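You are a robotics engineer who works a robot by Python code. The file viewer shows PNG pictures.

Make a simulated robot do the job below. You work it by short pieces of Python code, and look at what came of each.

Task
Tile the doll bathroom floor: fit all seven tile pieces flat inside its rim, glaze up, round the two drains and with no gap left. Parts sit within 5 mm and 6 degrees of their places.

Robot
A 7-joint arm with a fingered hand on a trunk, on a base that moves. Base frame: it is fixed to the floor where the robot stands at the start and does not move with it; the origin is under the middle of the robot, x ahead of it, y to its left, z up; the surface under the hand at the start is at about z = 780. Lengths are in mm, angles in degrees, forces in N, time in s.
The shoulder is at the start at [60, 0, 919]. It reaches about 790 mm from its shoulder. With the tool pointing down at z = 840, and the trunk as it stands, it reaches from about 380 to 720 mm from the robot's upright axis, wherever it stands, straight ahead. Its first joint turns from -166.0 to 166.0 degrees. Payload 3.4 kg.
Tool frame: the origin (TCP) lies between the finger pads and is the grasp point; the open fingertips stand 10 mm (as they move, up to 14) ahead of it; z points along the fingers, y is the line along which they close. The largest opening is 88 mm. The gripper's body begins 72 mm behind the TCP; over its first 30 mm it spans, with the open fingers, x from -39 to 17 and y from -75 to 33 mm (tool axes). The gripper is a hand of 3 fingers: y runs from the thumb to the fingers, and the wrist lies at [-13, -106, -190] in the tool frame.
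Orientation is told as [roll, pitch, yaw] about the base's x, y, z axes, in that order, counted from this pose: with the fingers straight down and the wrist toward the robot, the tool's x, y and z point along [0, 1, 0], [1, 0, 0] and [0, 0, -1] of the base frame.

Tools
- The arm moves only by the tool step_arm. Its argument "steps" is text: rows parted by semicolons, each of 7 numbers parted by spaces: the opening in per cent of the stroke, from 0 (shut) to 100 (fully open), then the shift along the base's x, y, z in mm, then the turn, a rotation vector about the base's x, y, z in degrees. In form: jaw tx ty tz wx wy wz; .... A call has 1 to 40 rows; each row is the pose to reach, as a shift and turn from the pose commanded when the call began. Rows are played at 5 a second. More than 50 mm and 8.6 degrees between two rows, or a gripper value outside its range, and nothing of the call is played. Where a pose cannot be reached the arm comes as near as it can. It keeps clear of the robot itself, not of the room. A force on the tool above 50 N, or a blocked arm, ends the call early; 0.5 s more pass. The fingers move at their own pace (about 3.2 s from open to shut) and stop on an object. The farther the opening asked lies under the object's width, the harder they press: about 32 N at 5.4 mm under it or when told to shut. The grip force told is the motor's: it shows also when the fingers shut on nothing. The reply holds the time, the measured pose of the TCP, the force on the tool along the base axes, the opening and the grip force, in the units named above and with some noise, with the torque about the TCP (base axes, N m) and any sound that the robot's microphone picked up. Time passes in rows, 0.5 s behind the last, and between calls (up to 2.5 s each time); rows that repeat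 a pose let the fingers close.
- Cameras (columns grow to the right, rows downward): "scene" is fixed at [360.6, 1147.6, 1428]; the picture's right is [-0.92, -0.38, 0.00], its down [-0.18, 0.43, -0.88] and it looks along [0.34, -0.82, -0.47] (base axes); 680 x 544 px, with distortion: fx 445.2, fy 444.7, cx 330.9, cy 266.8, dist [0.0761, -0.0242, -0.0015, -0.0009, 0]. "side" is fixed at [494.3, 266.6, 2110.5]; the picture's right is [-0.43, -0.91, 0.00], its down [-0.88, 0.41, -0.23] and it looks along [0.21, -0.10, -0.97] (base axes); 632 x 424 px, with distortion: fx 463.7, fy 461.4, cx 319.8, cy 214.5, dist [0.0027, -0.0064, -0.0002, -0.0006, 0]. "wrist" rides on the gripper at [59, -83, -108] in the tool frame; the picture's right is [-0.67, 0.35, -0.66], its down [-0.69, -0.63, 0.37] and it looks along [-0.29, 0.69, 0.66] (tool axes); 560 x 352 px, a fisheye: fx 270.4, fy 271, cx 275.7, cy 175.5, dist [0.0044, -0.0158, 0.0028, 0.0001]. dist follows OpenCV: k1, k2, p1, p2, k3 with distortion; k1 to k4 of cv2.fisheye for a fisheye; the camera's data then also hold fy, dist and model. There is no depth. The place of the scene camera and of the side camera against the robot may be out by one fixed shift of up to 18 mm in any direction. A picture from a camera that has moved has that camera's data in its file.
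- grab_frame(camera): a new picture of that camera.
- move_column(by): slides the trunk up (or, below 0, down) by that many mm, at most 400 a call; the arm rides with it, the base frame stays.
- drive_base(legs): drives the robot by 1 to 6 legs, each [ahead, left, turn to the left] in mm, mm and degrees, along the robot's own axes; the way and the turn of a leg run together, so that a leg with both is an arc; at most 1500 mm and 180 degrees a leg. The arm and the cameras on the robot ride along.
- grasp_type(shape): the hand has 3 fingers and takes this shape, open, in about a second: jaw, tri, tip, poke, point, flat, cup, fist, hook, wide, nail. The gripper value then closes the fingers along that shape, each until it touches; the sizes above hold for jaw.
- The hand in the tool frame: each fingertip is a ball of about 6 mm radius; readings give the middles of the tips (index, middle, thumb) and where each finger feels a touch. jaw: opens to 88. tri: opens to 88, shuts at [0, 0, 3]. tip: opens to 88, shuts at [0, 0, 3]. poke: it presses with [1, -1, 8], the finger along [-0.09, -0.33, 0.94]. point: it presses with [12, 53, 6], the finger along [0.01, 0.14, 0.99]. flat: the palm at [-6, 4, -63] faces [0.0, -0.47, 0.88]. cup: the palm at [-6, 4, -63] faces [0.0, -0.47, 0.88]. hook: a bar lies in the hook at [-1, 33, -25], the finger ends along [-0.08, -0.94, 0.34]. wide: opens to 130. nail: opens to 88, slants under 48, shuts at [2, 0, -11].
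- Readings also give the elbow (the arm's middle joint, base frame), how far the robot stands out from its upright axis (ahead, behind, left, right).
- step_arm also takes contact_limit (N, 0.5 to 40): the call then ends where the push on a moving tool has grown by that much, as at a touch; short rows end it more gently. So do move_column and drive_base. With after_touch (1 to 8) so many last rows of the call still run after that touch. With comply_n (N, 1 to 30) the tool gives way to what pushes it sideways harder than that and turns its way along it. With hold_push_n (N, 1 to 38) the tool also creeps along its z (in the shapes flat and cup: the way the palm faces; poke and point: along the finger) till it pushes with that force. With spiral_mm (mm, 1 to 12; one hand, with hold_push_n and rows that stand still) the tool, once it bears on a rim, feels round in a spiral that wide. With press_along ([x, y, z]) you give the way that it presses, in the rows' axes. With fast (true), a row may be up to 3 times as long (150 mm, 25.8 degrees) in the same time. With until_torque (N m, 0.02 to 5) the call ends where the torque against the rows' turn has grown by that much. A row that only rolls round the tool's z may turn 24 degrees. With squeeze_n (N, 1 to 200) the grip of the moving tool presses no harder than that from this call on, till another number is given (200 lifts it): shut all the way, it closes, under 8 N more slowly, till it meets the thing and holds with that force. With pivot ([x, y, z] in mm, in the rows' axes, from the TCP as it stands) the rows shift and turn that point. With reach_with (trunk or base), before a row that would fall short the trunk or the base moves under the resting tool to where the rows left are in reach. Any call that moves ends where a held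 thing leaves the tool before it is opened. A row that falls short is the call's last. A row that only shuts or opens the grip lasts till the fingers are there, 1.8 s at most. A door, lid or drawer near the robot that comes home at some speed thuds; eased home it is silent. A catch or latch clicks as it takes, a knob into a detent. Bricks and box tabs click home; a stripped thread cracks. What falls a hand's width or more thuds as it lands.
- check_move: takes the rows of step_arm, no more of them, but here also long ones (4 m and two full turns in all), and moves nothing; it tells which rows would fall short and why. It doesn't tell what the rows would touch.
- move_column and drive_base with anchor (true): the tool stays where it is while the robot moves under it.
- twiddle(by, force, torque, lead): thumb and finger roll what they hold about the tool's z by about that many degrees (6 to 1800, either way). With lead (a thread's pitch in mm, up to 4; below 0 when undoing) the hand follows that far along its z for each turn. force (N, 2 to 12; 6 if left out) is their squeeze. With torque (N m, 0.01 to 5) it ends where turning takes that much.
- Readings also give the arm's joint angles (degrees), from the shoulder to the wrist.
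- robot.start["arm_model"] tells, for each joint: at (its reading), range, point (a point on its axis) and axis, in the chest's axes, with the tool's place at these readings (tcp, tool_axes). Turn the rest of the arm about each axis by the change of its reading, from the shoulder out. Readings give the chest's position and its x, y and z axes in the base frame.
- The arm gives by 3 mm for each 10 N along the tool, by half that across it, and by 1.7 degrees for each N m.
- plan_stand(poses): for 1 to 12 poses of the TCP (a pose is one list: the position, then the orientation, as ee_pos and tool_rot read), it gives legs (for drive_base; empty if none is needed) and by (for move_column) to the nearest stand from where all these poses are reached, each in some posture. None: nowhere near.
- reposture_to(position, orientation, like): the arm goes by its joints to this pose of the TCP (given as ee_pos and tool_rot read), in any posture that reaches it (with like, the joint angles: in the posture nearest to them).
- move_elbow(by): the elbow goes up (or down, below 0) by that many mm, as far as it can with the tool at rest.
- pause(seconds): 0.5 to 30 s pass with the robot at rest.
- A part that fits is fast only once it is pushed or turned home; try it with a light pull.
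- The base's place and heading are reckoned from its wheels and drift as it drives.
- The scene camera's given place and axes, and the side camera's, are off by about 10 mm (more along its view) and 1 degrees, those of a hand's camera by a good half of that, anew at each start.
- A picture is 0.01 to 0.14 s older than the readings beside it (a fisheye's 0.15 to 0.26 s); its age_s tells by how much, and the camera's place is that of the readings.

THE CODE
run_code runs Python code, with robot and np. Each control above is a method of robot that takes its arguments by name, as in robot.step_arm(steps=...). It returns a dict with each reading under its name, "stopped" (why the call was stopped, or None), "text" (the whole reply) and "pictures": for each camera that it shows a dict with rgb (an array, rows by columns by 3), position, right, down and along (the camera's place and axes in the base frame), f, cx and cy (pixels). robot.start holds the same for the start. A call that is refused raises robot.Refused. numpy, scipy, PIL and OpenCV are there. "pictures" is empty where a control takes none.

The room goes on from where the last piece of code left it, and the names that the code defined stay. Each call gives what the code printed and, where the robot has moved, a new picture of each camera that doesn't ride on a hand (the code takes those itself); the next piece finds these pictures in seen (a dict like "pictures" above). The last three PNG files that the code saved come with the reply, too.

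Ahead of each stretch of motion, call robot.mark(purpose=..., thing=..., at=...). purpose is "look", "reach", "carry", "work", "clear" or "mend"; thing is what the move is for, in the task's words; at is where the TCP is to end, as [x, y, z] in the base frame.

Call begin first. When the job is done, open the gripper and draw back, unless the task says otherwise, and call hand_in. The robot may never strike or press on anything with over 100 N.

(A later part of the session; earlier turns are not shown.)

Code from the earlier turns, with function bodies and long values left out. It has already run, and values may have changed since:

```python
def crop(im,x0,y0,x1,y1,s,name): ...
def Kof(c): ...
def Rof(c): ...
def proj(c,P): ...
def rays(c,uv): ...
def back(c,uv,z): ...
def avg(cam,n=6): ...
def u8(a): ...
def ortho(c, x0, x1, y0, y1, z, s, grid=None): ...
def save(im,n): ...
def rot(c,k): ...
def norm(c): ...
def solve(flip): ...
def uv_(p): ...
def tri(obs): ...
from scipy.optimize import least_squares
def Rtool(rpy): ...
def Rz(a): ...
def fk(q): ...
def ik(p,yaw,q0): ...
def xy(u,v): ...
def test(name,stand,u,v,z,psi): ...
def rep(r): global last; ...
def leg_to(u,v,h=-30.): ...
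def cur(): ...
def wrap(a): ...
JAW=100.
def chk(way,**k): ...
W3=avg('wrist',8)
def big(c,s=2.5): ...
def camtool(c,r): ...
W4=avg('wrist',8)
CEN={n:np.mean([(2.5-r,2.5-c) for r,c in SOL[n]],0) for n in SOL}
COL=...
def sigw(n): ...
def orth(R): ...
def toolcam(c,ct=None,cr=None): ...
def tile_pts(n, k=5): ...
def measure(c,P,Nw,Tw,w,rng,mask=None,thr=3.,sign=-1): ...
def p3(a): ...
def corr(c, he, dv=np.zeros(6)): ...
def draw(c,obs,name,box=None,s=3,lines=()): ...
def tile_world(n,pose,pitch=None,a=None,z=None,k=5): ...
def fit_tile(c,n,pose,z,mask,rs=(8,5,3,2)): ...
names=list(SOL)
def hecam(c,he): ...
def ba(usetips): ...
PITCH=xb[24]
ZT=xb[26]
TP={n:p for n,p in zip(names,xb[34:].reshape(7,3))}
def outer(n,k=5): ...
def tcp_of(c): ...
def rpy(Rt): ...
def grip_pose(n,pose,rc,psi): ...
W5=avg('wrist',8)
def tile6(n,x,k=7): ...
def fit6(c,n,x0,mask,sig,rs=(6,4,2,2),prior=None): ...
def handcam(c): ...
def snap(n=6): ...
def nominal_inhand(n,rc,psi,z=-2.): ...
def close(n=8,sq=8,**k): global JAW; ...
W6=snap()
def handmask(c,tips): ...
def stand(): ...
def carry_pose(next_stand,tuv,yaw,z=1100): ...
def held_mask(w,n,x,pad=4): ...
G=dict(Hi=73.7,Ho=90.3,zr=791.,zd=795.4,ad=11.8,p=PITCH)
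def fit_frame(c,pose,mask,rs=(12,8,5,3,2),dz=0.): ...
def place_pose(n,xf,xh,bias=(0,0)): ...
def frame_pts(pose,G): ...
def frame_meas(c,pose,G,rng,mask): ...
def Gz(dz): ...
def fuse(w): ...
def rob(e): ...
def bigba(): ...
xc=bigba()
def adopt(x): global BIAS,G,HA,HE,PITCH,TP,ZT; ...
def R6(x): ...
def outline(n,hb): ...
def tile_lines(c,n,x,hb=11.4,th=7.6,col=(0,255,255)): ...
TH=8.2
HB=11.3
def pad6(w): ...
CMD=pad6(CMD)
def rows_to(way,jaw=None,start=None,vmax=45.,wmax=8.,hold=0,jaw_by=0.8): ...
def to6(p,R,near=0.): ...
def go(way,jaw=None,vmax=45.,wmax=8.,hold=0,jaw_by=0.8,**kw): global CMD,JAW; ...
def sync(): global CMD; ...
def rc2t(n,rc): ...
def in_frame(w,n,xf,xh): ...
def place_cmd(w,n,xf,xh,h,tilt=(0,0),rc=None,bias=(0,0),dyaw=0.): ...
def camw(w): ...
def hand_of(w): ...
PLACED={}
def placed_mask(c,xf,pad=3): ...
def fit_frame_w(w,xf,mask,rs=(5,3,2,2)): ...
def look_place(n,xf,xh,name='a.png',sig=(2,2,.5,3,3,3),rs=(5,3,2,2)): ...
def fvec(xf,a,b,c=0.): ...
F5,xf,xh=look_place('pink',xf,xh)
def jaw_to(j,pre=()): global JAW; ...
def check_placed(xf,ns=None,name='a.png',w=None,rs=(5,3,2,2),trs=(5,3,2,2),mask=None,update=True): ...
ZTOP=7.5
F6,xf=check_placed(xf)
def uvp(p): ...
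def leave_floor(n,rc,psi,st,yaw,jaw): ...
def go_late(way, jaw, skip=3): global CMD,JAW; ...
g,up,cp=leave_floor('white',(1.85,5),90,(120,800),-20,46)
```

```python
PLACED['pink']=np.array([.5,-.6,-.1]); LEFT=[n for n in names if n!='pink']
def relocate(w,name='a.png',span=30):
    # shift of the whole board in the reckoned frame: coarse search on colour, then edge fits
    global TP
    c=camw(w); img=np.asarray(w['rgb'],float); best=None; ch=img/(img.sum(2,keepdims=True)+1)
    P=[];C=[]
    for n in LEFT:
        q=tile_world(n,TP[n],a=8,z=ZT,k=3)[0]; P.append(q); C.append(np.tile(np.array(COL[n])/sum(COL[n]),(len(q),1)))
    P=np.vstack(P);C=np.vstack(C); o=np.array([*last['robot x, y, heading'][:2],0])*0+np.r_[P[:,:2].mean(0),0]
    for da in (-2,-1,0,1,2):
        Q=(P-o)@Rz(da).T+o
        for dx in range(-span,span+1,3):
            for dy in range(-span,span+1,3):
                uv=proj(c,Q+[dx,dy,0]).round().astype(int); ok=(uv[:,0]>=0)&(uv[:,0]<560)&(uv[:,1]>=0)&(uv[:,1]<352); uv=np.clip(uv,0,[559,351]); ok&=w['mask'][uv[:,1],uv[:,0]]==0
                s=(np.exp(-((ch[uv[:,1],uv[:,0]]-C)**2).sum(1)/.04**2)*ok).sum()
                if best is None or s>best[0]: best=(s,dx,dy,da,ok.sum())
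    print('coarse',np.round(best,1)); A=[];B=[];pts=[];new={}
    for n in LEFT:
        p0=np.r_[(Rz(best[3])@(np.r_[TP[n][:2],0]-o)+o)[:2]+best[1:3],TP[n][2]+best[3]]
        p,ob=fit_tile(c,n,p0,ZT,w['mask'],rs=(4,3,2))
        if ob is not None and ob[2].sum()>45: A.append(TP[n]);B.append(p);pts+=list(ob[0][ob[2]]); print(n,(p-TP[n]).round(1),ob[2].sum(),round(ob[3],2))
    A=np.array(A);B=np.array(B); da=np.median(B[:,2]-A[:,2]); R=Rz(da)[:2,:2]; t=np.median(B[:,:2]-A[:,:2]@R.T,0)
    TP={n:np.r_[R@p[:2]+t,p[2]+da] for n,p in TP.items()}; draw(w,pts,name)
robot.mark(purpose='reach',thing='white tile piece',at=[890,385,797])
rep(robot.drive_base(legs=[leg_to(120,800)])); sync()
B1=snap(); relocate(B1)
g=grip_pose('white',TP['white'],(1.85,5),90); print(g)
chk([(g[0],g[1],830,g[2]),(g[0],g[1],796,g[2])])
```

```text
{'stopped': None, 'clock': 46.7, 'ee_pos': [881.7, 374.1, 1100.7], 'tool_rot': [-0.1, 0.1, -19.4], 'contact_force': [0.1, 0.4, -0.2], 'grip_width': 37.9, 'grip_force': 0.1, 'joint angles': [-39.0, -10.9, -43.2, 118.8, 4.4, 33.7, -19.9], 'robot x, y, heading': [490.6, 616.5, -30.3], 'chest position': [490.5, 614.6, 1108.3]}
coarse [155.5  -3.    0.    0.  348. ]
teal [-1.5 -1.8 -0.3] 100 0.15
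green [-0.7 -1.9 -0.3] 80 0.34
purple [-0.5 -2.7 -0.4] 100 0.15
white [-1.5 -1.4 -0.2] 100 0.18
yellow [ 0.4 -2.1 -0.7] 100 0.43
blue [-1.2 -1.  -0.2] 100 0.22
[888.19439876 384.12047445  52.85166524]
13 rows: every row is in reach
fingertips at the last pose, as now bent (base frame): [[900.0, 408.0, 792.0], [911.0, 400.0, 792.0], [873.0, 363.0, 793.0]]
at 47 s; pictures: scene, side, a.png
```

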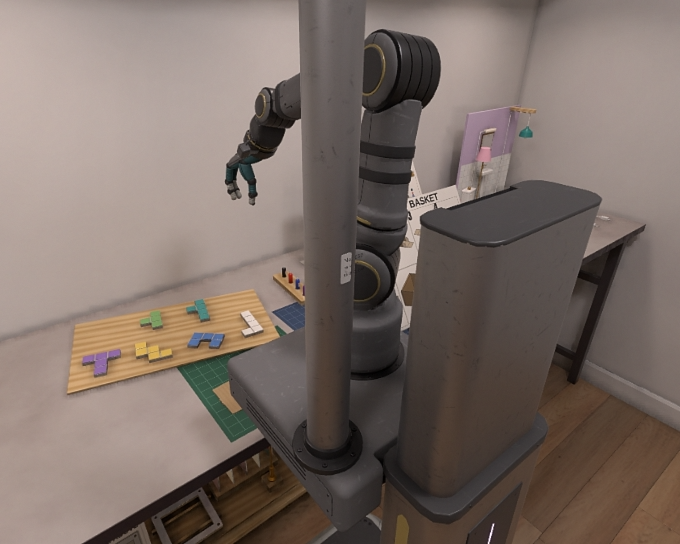

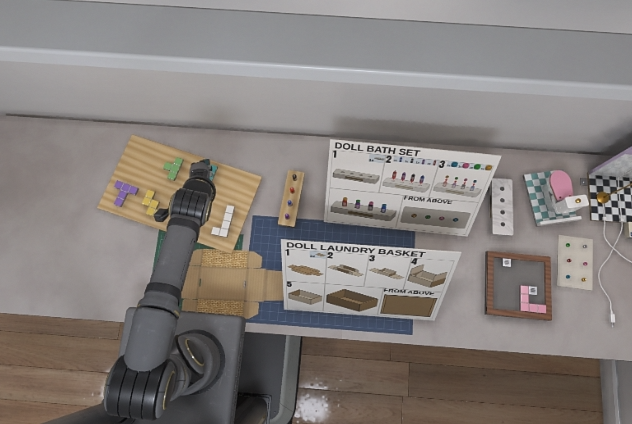

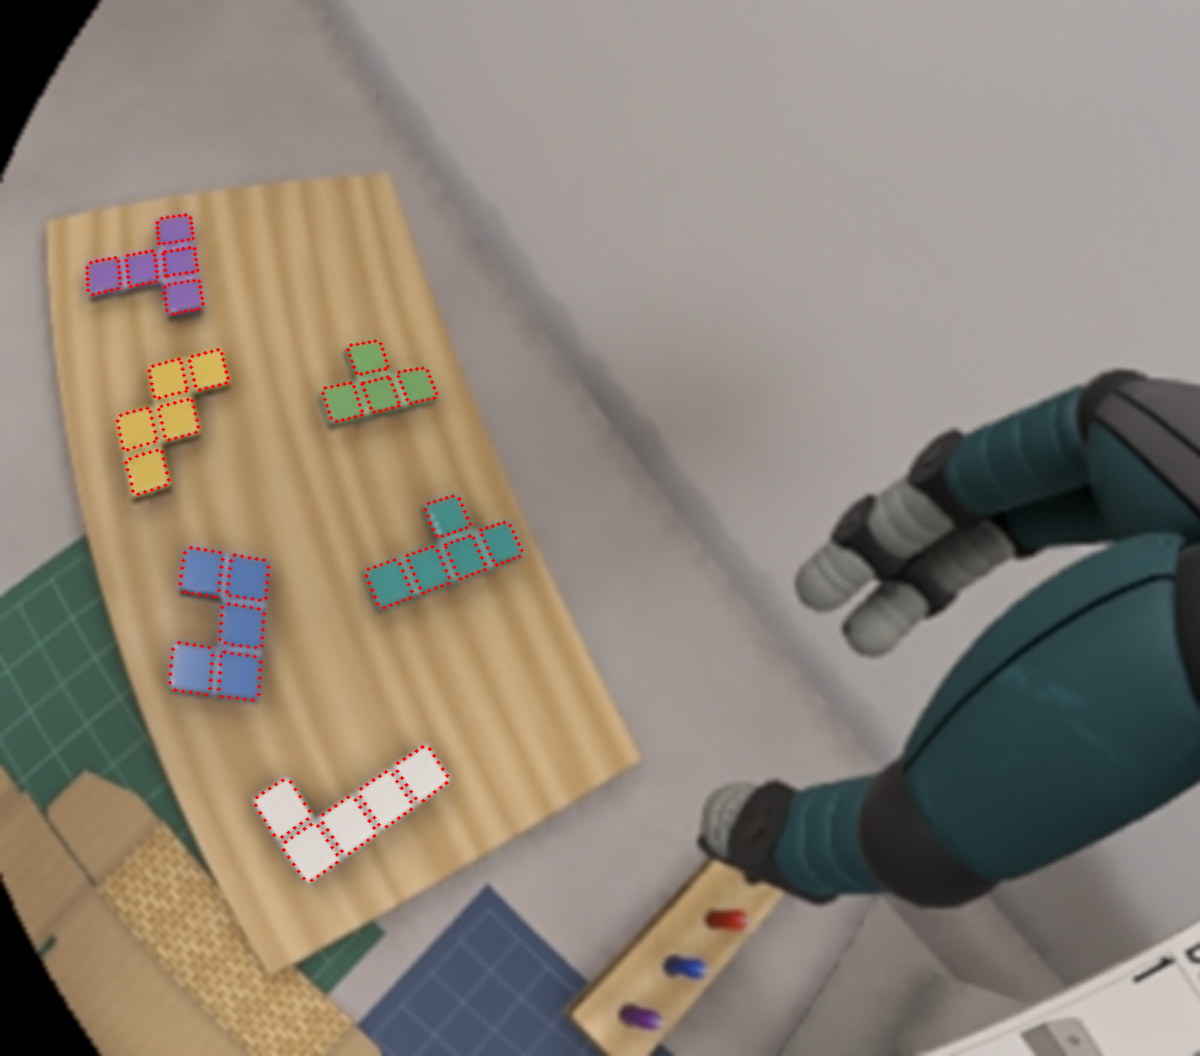

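```python
def over_tile(n,rc,psi,via=(),z=818,name='a.png'):
    g=grip_pose(n,TP[n],rc,psi); yaw=CMD[3]+wrap(g[2]-CMD[3]); q=g[:2]+Rz(yaw)[:2,:2]@[2.4,-1.1]
    go(list(via)+[(q[0],q[1],z,yaw)])
    w=snap(); p,Rh=hand_of(w); x0=np.r_[TP[n][:2],ZT,TP[n][2],0,0]; c=camw(w)
    x,m,e,sd=fit6(c,n,x0,w['mask'],np.array([9,9,2,9,.1,.1]),rs=(8,5,3,2,2)); print('tile',x.round(2),(x-x0).round(2),len(m),round(e,2)); draw(w,m,name,lines=tile_lines(c,n,x,th=0))
    g=grip_pose(n,[x[0],x[1],x[3]],rc,psi); Rn=Rz(g[2]); pn=np.r_[g[:2],x[2]]+Rn@[2.4,-1.1,0]
    t=to6(CMD[:3]+pn-p,Rn@Rh.T@R6(CMD),CMD[3]); print('step',(t-CMD).round(2)); w['tile']=x; return w,t
B2,t=over_tile('white',(1.85,5),90)
```

```text
{'stopped': None, 'clock': 49.3, 'ee_pos': [889.3, 386.0, 817.2], 'tool_rot': [-0.2, 0.3, 52.8], 'contact_force': [-0.7, 0.2, -0.6], 'grip_width': 37.9, 'grip_force': 0.1, 'joint angles': [-14.0, 56.1, -34.6, 99.1, 76.9, 68.3, -147.5], 'robot x, y, heading': [490.5, 616.3, -30.3], 'chest position': [491.0, 614.5, 1108.2]}
cmd [890.52 385.37 818.    52.85   0.     0.  ] touch None
tile [872.32 401.15 795.39 -36.76  -0.06   0.  ] [-0.51 -0.67 -1.57  0.39 -0.06  0.  ] 119 0.12
step [  0.51  -1.15 -21.87   0.47   0.34  -0.06]
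at 49 s; pictures: scene, side, a.png
```

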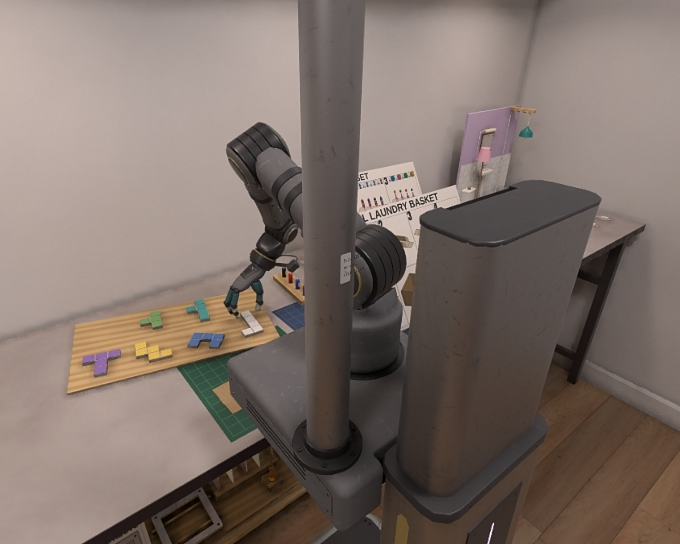

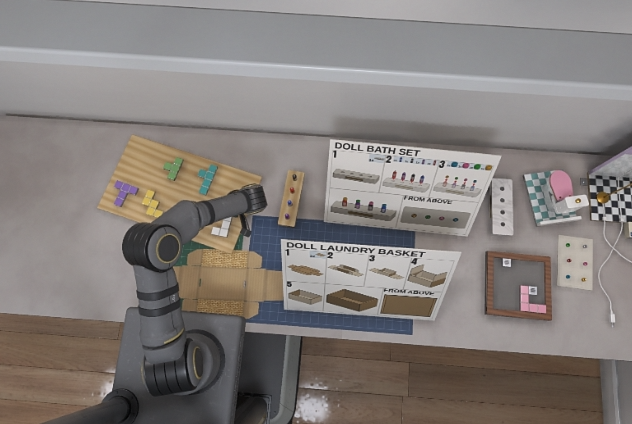

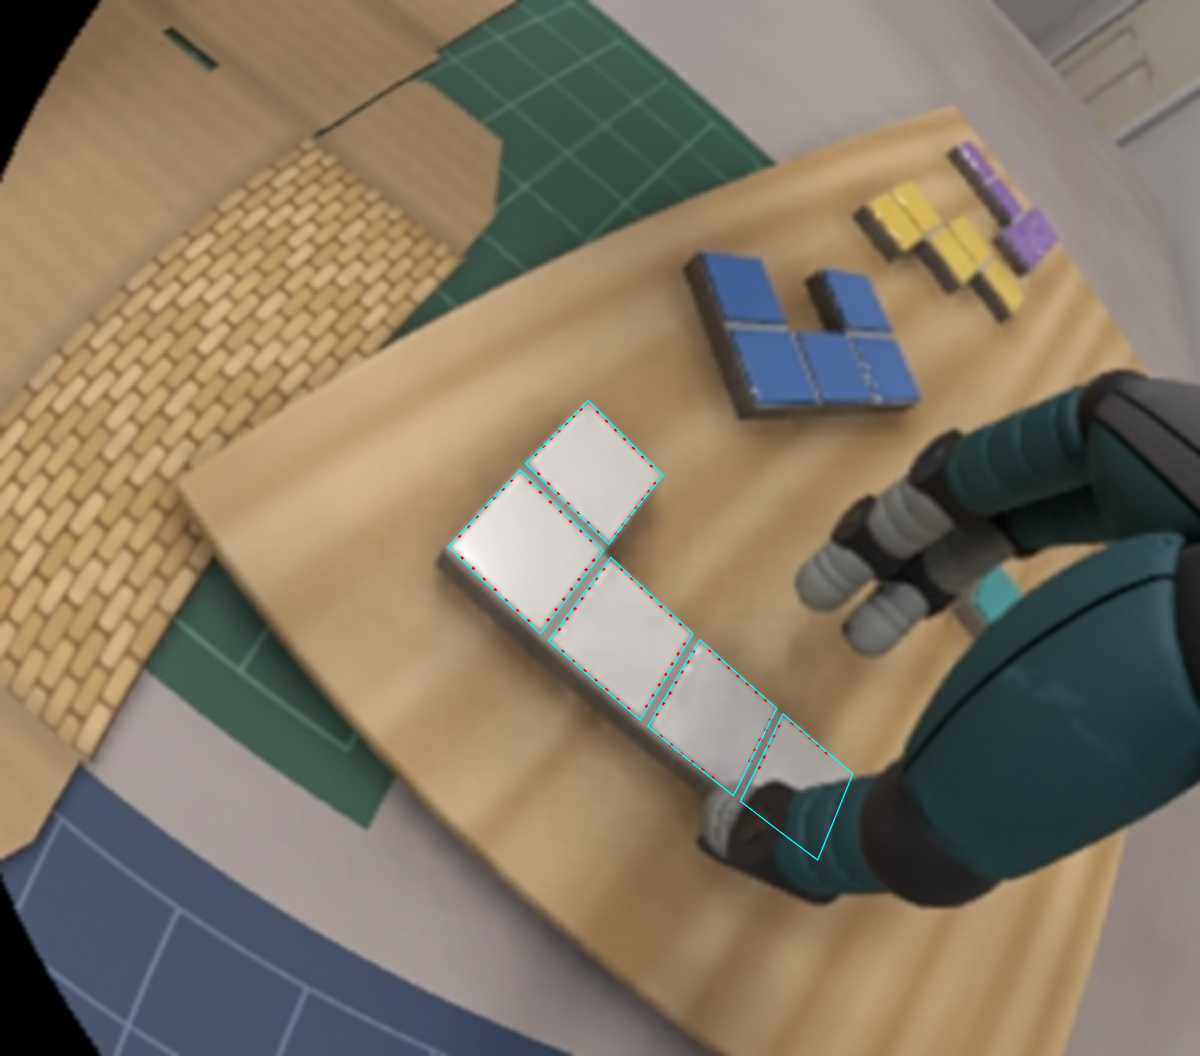

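```python
def grasp(n,rc,psi,t,sq=8,name='a.png',dz=0.):
    t=t.copy(); t[2]+=dz; a=t.copy(); a[2]+=10
    go([a,t],vmax=5,contact_limit=5.)
    w=snap(4); x0=nominal_inhand(n,rc,psi,0.)+[-2.4,1.1,0,0,0,0]
    x,m,e,sd=fit6(handcam(w),n,x0,w['mask'],np.array([9,9,9,9,.2,.2])); print('before closing',(x-x0).round(2),len(m),round(e,2))
    if x[2]<-.7 or last['contact_force'][2]>6 or np.abs(x-x0)[:2].max()>3: draw(w,m,name); print('NOT CLOSED'); return None
    close(2,sq); w=snap()
    x,m,e,sd=fit6(handcam(w),n,x,w['mask'],np.array([9,9,9,9,3,3])); print('held',x.round(2),(x-x0).round(2),len(m),round(e,2)); draw(w,m,name,lines=tile_lines(handcam(w),n,x,th=0)); return x
xg=grasp('white',(1.85,5),90,t)
```

```text
{'stopped': None, 'clock': 50.8, 'ee_pos': [891.0, 384.5, 796.9], 'tool_rot': [-0.1, -0.2, 53.3], 'contact_force': [-0.2, -0.4, 2.2], 'grip_width': 38.1, 'grip_force': 0.1, 'joint angles': [-12.9, 60.3, -33.8, 96.3, 78.9, 68.8, -149.1], 'robot x, y, heading': [490.5, 616.3, -30.3], 'chest position': [490.9, 614.6, 1108.3]}
cmd [891.03 384.22 796.13  53.32   0.34  -0.06] touch [[9.0, 28.3, 10.0], None, [2.7, -29.5, 10.0]]
before closing [ 0.02  0.66 -1.7  -0.48  0.03  0.15] 122 0.12
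NOT CLOSED
at 51 s; pictures: scene, side, a.png
```

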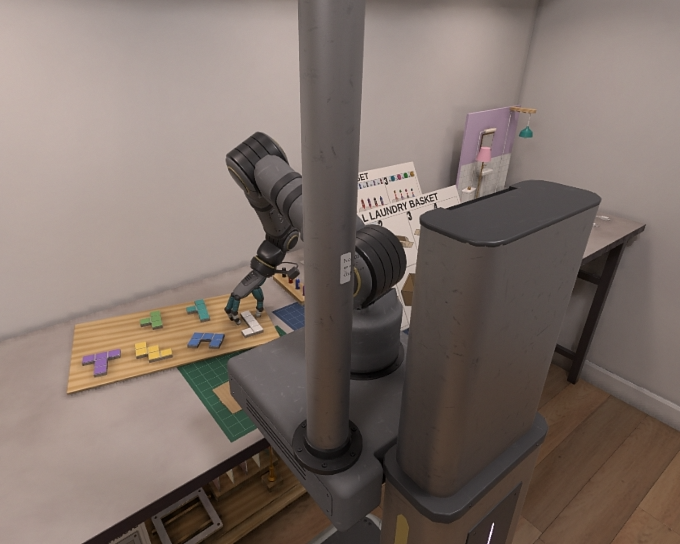

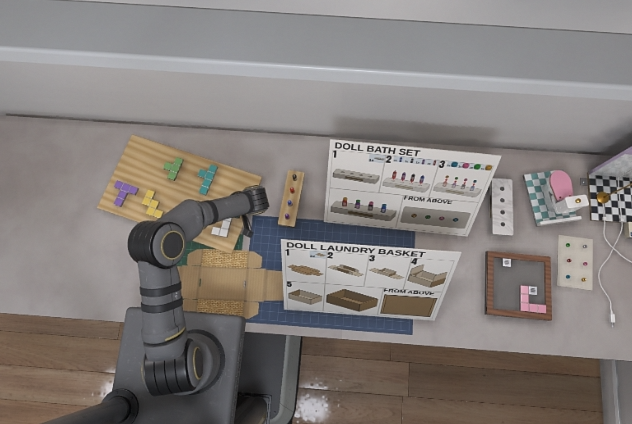

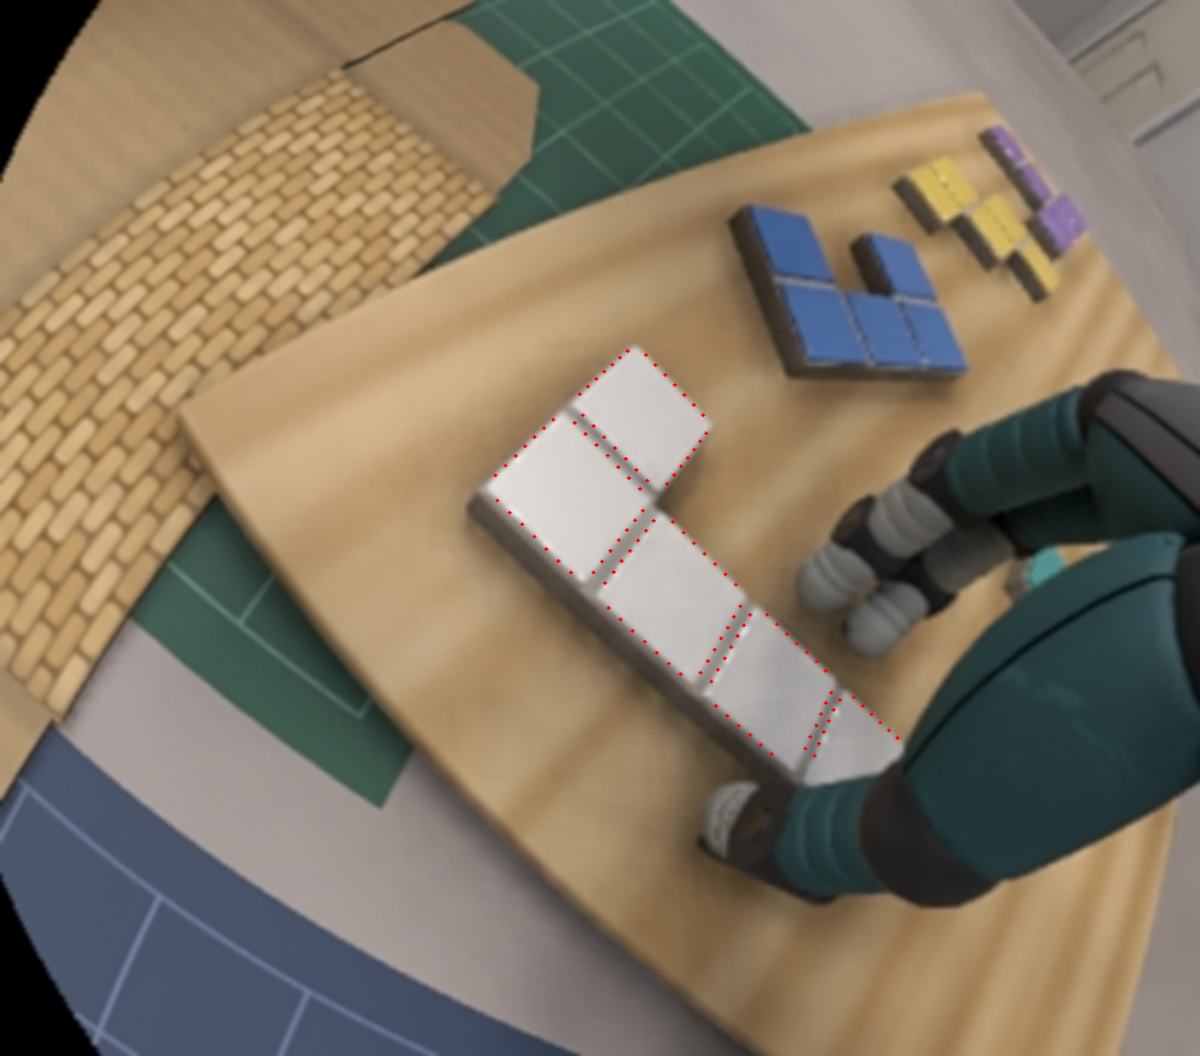

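```python
def fit6(c,n,x0,mask,sig,rs=(6,4,2,2),grip=None):
    global NUIS
    x=np.r_[np.array(x0,float)[:6],-.15,.2]; x0=x.copy(); sig=np.r_[sig,.4,.3]; out=outer7(n)
    for rng in rs:
        P,N,T=tile6(n,x); m,nn,ok=measure(c,P,N,T,sigw(n),rng,mask); fs=max(.4,rng/5)
        face=((c['position']-P)*N).sum(1)>0
        def res(x):
            P=tile6(n,x)[0]; P[:,2]-=x[7]*face
            return (((proj(c,P)-m)*nn).sum(1)+x[6])[ok]
        def f(x):
            r=np.r_[rob(res(x)/fs),(x-x0)/sig]
            if grip is not None: r=np.r_[r,((R6(x)@np.r_[grip[0],0])[2]+x[2]-grip[1])/grip[2]]
            return r
        r=least_squares(f,x); x=r.x
    NUIS=x[6:].round(2)
    return x[:6],m[ok],np.median(np.abs(res(x))),np.sqrt(np.diag(np.linalg.inv(r.jac.T@r.jac)))
close(2,8); B3=snap()
x0=nominal_inhand('white',(1.85,5),90,-1.7)
xg,m,e,sd=fit6(handcam(B3),'white',x0,B3['mask'],np.array([9,9,9,9,3,3])); print('held',xg.round(2),(xg-x0).round(2),len(m),round(e,2),NUIS,sd.round(2))
for w in (W5,W6):
    x,m,e,sd=fit6(handcam(w),'pink',[13,-16,-1,90.3,0.2,-.2],w['mask'],[9,9,9,9,.2,.2]); print(x.round(2),len(m),round(e,2),NUIS,sd.round(2))
for w,ns in ((W5,('pink','purple','yellow')),(W4,('pink','purple','yellow')),(W3,('pink','purple','yellow','green')),(B2,('white','blue'))):
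    for n in ns:
        p=xc[18:39].reshape(7,3)[names.index(n)]
        x,m,e,sd=fit6(camw(w),n,[*p[:2],796,p[2],0,0],w['mask'],[9,9,9,9,.1,.1]); print(n,x[:4].round(2),len(m),round(e,2),NUIS,sd[2].round(2))
```

```text
{'stopped': None, 'clock': 52.5, 'ee_pos': [891.4, 384.5, 797.1], 'tool_rot': [-0.2, -0.4, 53.3], 'contact_force': [0.9, 0.5, 2.9], 'grip_width': 15.7, 'grip_force': 7.8, 'joint angles': [-12.9, 60.3, -33.8, 96.2, 78.9, 68.9, -149.0], 'robot x, y, heading': [490.5, 616.3, -30.3], 'chest position': [490.9, 614.6, 1108.3]}
[[4.8, 13.1, 3.9], [-9.2, 13.2, 2.4], [0.2, -16.7, 3.7]] [[6.3, 10.6, 5.9], [-8.9, 10.0, 2.9], [0.0, -13.7, 3.0]]
Traceback (most recent call last):
  File "code29", line 20, in <module>
    xg,m,e,sd=fit6(handcam(B3),'white',x0,B3['mask'],np.array([9,9,9,9,3,3])); print('held',xg.round(2),(xg-x0).round(2),len(m),round(e,2),NUIS,sd.round(2))
              ~~~~^^^^^^^^^^^^^^^^^^^^^^^^^^^^^^^^^^^^^^^^^^^^^^^^^^^^^^^^^^^
  File "code29", line 4, in fit6
    x=np.r_[np.array(x0,float)[:6],-.15,.2]; x0=x.copy(); sig=np.r_[sig,.4,.3]; out=outer7(n)
                                                                                    ^^^^^^
NameError: name 'outer7' is not defined
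at 53 s; pictures: scene, side
```

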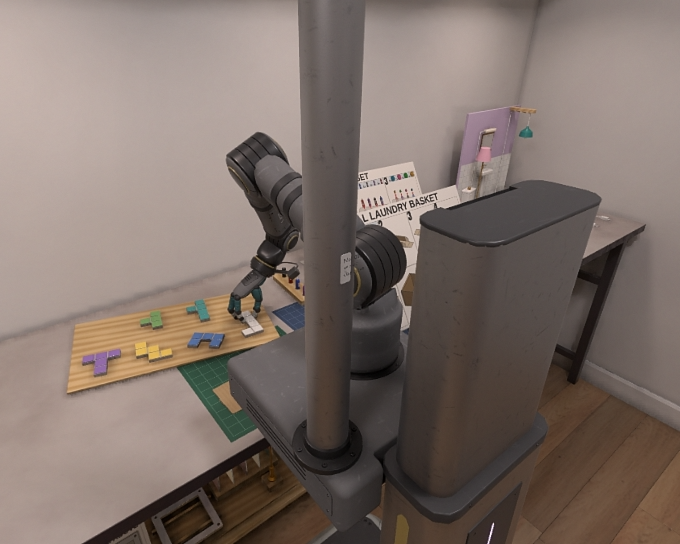

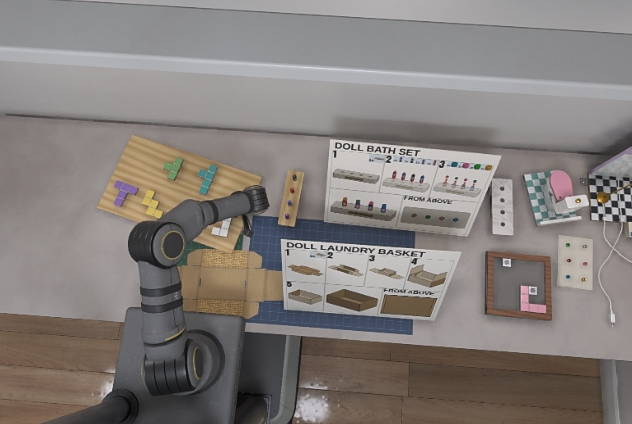

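```python
def outer7(n): return None
xg,m,e,sd=fit6(handcam(B3),'white',x0,B3['mask'],np.array([9,9,9,9,3,3])); print('held',xg.round(2),(xg-x0).round(2),len(m),round(e,2),NUIS,sd.round(2))
for w in (W5,W6):
    x,m,e,sd=fit6(handcam(w),'pink',[13,-16,-1,90.3,0.2,-.2],w['mask'],[9,9,9,9,.2,.2]); print(x.round(2),len(m),round(e,2),NUIS,sd.round(2))
for w,ns in ((W5,('pink','purple','yellow')),(W4,('pink','purple','yellow')),(W3,('pink','purple','yellow','green')),(B2,('white','blue')),(B3,('white','blue'))):
    print(hand_of(w)[0].round(2))
    for n in ns:
        p=xc[18:39].reshape(7,3)[names.index(n)]
        x,m,e,sd=fit6(camw(w),n,[*p[:2],796,p[2],0,0],w['mask'],[9,9,9,9,.1,.1]); print(n,x[:4].round(2),len(m),round(e,2),NUIS,sd[2].round(2))
draw(B3,[],'a.png',box=(145,105,315,275),s=7,lines=tile_lines(handcam(B3),'white',xg,hb=HB,th=TH))
```

```text
held [  2.27  25.76  -0.42 -89.51   0.3    0.43] [-2.56  2.82  1.28  0.49  0.3   0.43] 101 0.09 [-0.44  0.14] [0.15 0.05 0.23 0.15 0.22 0.26 0.09 0.19]
[ 11.81 -15.63  -0.01  90.02   0.22  -0.24] 57 0.07 [-0.3   0.26] [0.26 0.21 0.36 0.23 0.18 0.18 0.14 0.26]
[ 12.11 -15.27  -0.07  90.01   0.24  -0.24] 37 0.07 [-0.27  0.25] [0.31 0.22 0.4  0.28 0.19 0.19 0.15 0.27]
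[1156.1   549.43  797.2 ]
pink [1175.85  547.26  796.89 -223.64] 56 0.08 [-0.29  0.27] 0.35
purple [1089.85  637.5   797.16  -45.87] 140 0.1 [-0.4   0.26] 0.21
yellow [1015.71  575.16  797.38 -314.  ] 46 0.07 [-0.29  0.18] 0.4
[1155.59  547.11  828.27]
pink [1177.28  547.51  796.48 -223.65] 85 0.19 [-0.31  0.24] 0.38
purple [1091.46  637.74  796.66  -45.84] 140 0.15 [-0.35  0.19] 0.27
yellow [1017.4   575.54  796.7  -314.04] 67 0.14 [-0.2   0.14] 0.41
[1081.69  509.63  889.9 ]
pink [1173.62  547.91  798.69 -223.76] 139 0.2 [-0.52  0.12] 0.55
purple [1089.64  637.92  797.3   -45.77] 140 0.19 [-0.42  0.1 ] 0.42
yellow [1015.94  576.28  796.29 -314.01] 109 0.14 [-0.26  0.17] 0.41
green [1096.92  478.3   797.77 -314.23] 73 0.1 [-0.48  0.22] 0.83
[889.62 385.97 817.26]
white [872.2  401.09 795.62 -36.73] 119 0.1 [-0.39  0.07] 0.23
blue [ 929.12  490.56  797.43 -251.49] 139 0.14 [-0.64  0.1 ] 0.44
[891.88 384.39 797.58]
white [872.58 401.6  797.11 -36.25] 101 0.1 [-0.43  0.1 ] 0.2
blue [ 928.8   489.86  799.66 -251.71] 138 0.1 [-0.55  0.01] 0.38
at 53 s; pictures: a.png
```

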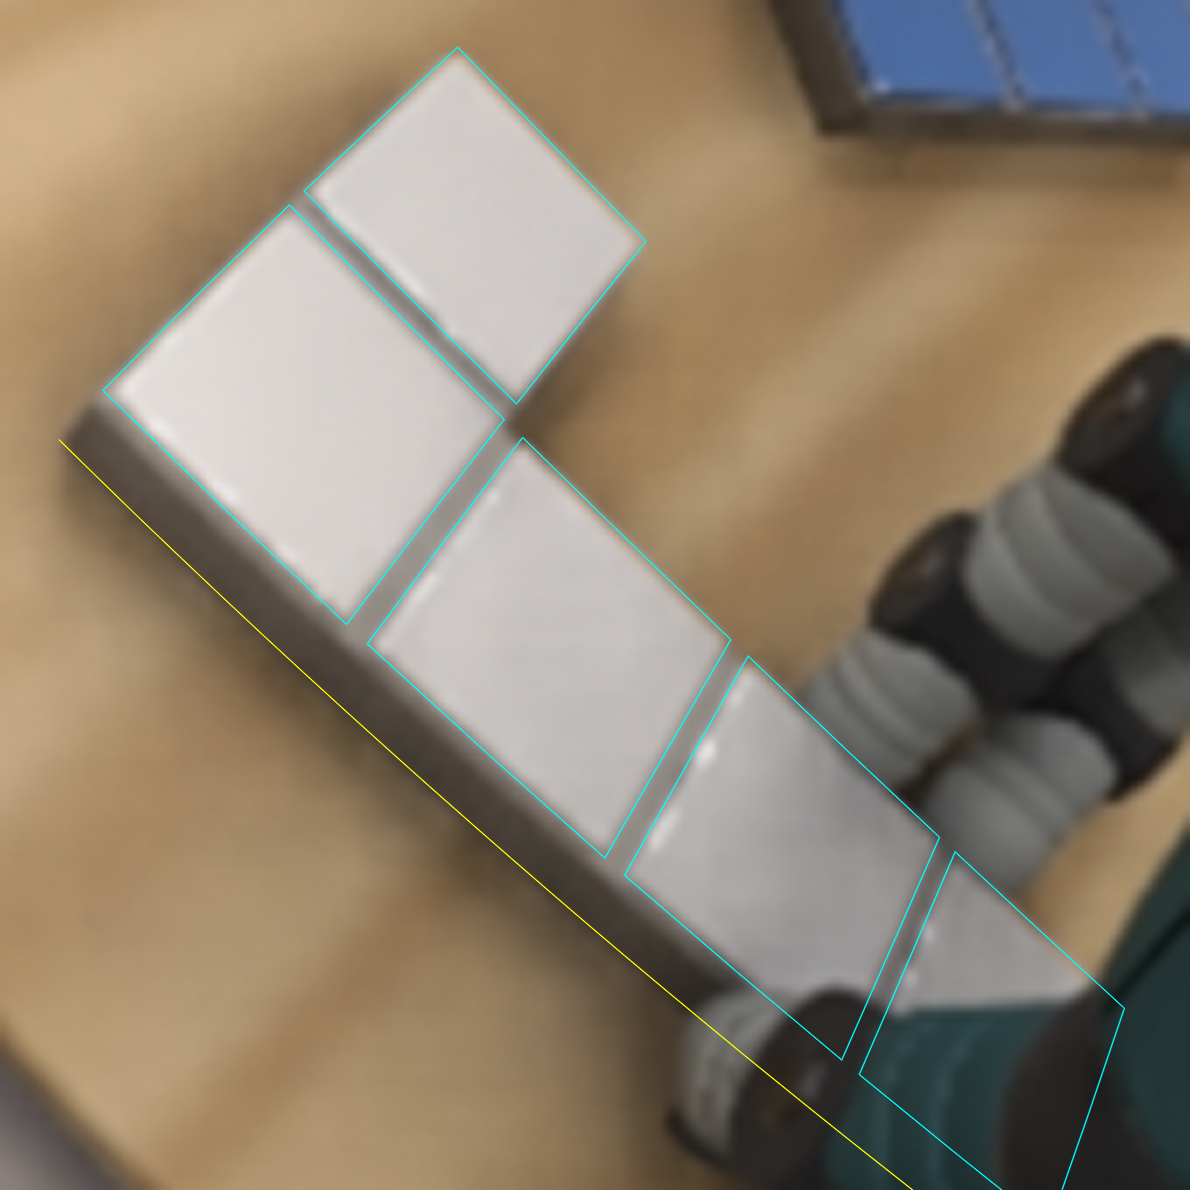

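```python
def plan_carry(n,xg,xf,st,yaw_c=None,tilt=(0,0)):
    pp=place_pose(n,xf,xg); yaw=pp[2]
    yaw=wrap(yaw+30)-30
    cp=carry_pose(st,uvp(pp),yaw if yaw_c is None else yaw_c); up=CMD.copy(); up[2]+=30
    print('place',pp.round(1),uvp(pp).round(),'carry',cp.round(),uvp(cp).round())
    chk([up,cp,(cp[0],cp[1],805,yaw,*(Rz(-30)@[*tilt,0])[:2])]); return up,cp
def lift(way):
    # gentle start off the board, then full pace, in one call
    global CMD
    a=CMD.copy(); a[2]+=9; st,end,_=rows_to(way,start=a); R=['0 0 0 3 0 0 0','0 0 0 9 0 0 0']
    for r in st.split(';'):
        r=r.split(); r[3]='%.2f'%(float(r[3])+9); R.append(' '.join(r))
    r=rep(robot.step_arm(steps='; '.join(R))); CMD=end
    if r['stopped']: sync()
    return r
def carry(n,xg,xf,st,way):
    lift(way)
    w=snap(3); x,m,e,sd=fit6(handcam(w),n,xg,w['mask'],[9,9,2,9,9,9]); print('held',x.round(2),len(m),round(e,2))
    if last['stopped'] is None and len(m)>20 and e<.3 and np.abs(x[4:]).max()<10:
        rep(robot.drive_base(legs=[leg_to(*st)])); sync()
        return look_place(n,np.r_[xf[:3],0.],x,rs=(14,10,6,3,2),sig=(2,2,1,3,3,3))
    draw(w,m,'a.png'); print('NOT DRIVEN')
up,cp=plan_carry('white',xg,xf,(-10,-70),tilt=(0,3))
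```

```text
place [ 340.  -330.7   58.8] [ 460. -116.] carry [ 874.  341. 1100.   59.] [586. 733.]
16 rows: every row is in reach
fingertips at the last pose, as now bent (base frame): [[876.0, 356.0, 801.0], [889.0, 349.0, 802.0], [865.0, 327.0, 802.0]]
at 53 s; pictures: scene, side
```

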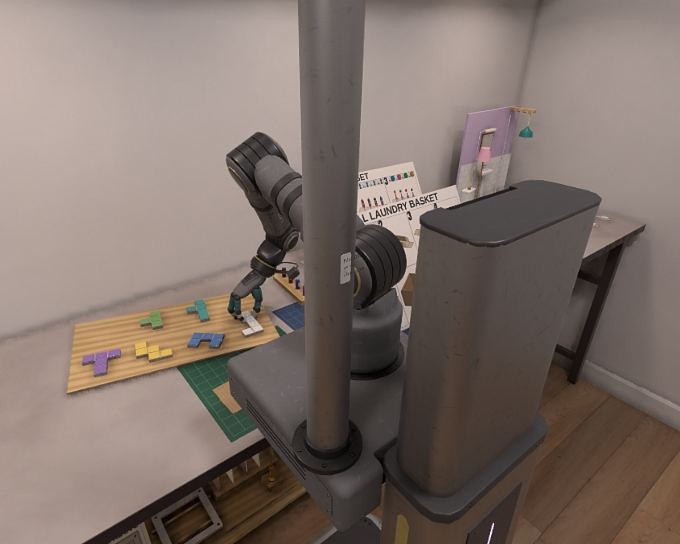

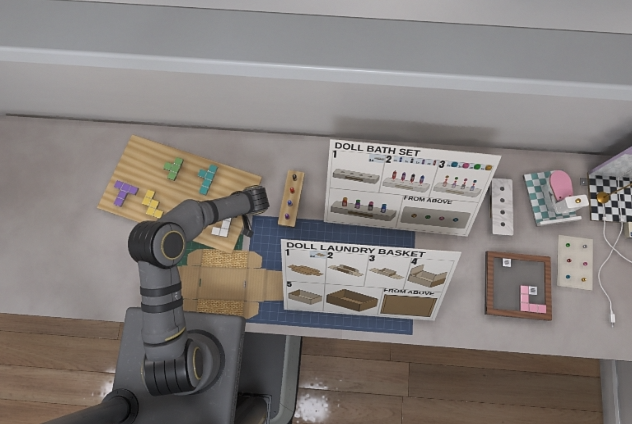

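```python
robot.mark(purpose='carry',thing='white tile piece',at=[340,-331,808])
F8,xf,xh=carry('white',xg,xf,(-10,-70),[up,cp])
```

```text
{'stopped': None, 'clock': 55.2, 'ee_pos': [876.0, 341.7, 1100.2], 'tool_rot': [0.0, 0.0, 58.9], 'contact_force': [0.5, 0.2, -0.5], 'grip_width': 16.2, 'grip_force': 8.1, 'joint angles': [-15.5, 31.9, -49.9, 80.1, 54.9, 100.1, -123.9], 'robot x, y, heading': [490.5, 616.3, -30.3], 'chest position': [490.9, 614.5, 1108.7]}
held [  2.    25.62  -0.84 -90.05  -1.66   0.66] 100 0.09
{'stopped': None, 'clock': 59.9, 'ee_pos': [341.0, -344.7, 1100.0], 'tool_rot': [-0.1, 0.0, 58.6], 'contact_force': [0.3, -0.7, -0.6], 'grip_width': 16.0, 'grip_force': 7.8, 'joint angles': [-15.4, 32.0, -49.9, 80.0, 55.0, 100.2, -124.0], 'robot x, y, heading': [-45.9, -73.3, -30.5], 'chest position': [-44.4, -70.6, 1108.7]}
in hand [  2.16  25.28  -1.72 -89.18  -2.42   0.15] 99 0.11 [[4.8, 13.1, 3.9], [-9.2, 13.2, 2.4], [-1.0, -16.6, 2.1]]
frame [ 356.04 -274.81  -30.88   -0.54] 165 0.14 [ 0.    0.    0.   -0.01  0.03  0.  ]
tile in frame: yaw,tilts [ 0.48 -0.26 -2.47]
   (1, 5) [  6.11  -9.2  296.92]
   (2, 5) [  6.13  -9.4  295.87]
   (3, 5) [  6.15  -9.61 294.83]
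   (4, 5) [  6.18  -9.81 293.79]
   (4, 4) [  5.98  -9.81 293.67]
at 60 s; pictures: scene, side, a.png
```

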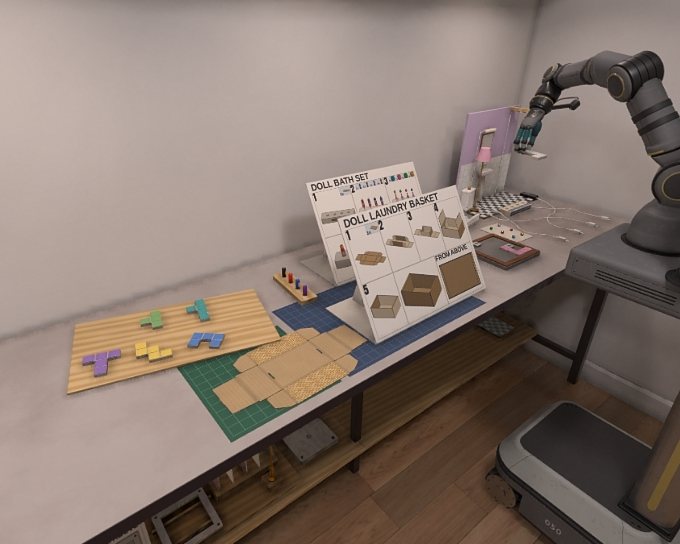

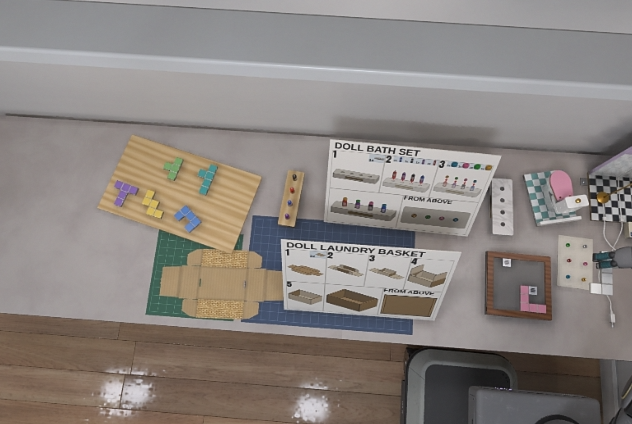

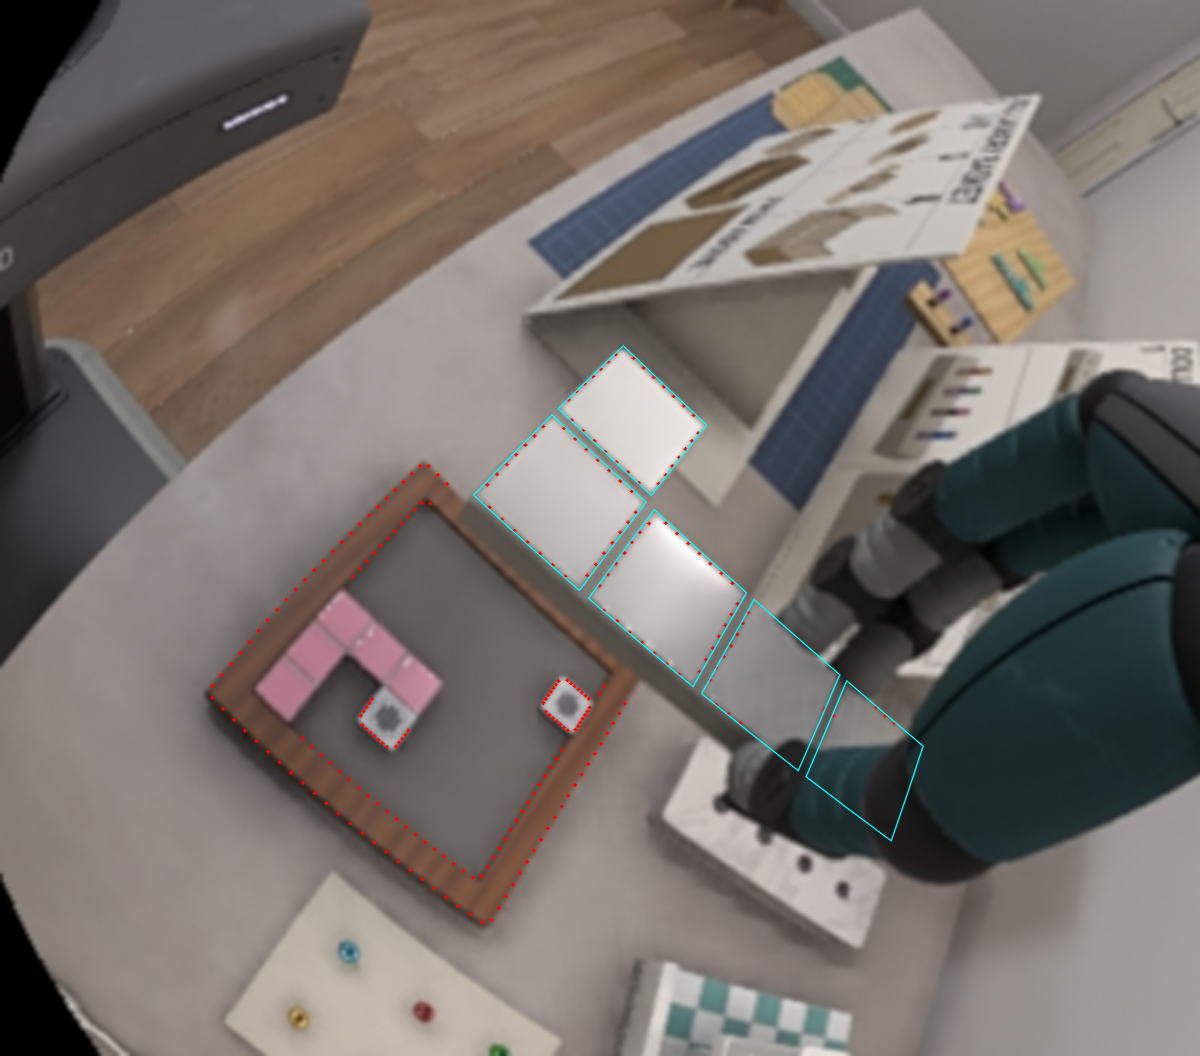

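```python
t=place_cmd(F8,'white',xf,xh,16.,tilt=(0,-2.5),rc=(4.47,5))
go([t],hold=1)
F9,xf,xh=look_place('white',xf,xh,sig=(2,2,1,3,3,3))
_=check_placed(xf,w=F9,mask=F9['fm'],name='b.png',trs=(3,2,2),update=False)
crop(u8(F9['rgb']),90,80,290,260,6,'c.png')
```

```text
{'stopped': None, 'clock': 62.0, 'ee_pos': [340.8, -332.4, 820.6], 'tool_rot': [0.2, -0.1, 58.2], 'contact_force': [-0.2, 0.3, -0.6], 'grip_width': 16.0, 'grip_force': 8.1, 'joint angles': [-9.0, 59.7, -35.9, 91.8, 71.8, 74.8, -150.0], 'robot x, y, heading': [-45.8, -73.1, -30.5], 'chest position': [-43.4, -69.4, 1110.0]}
cmd [ 340.48 -333.54  822.74   58.13    0.23   -0.17] touch [[4.7, 10.1, 3.8], [-8.3, 9.5, 2.8], [-0.8, -12.6, 3.2]]
in hand [  2.2   25.43  -1.7  -89.8   -3.15   0.42] 101 0.11 [[4.8, 13.1, 3.9], [-9.2, 13.2, 2.4], [-1.0, -16.6, 2.1]]
frame [ 355.13 -275.62  -31.08   -1.29] 126 0.12 [0.   0.   0.   0.05 0.04 0.  ]
tile in frame: yaw,tilts [-0.41 -0.35 -2.89]
   (1, 5) [-0.81  1.21 18.85]
   (2, 5) [-0.78  1.38 17.63]
   (3, 5) [-0.74  1.55 16.42]
   (4, 5) [-0.71  1.72 15.2 ]
   (4, 4) [-0.54  1.72 15.06]
frame [ 355.13 -275.62  -31.08   -1.29] 126 0.12
   pink free [ 0.11 -0.35  6.91] yaw -0.18 tilt [ 0.8  -0.35] 79 0.09
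   pink flat [ 0.22 -0.83  7.5 ] yaw 0.18 tilt [ 0. -0.] 79 0.14
at 62 s; pictures: scene, side, a.png, b.png, c.png
```

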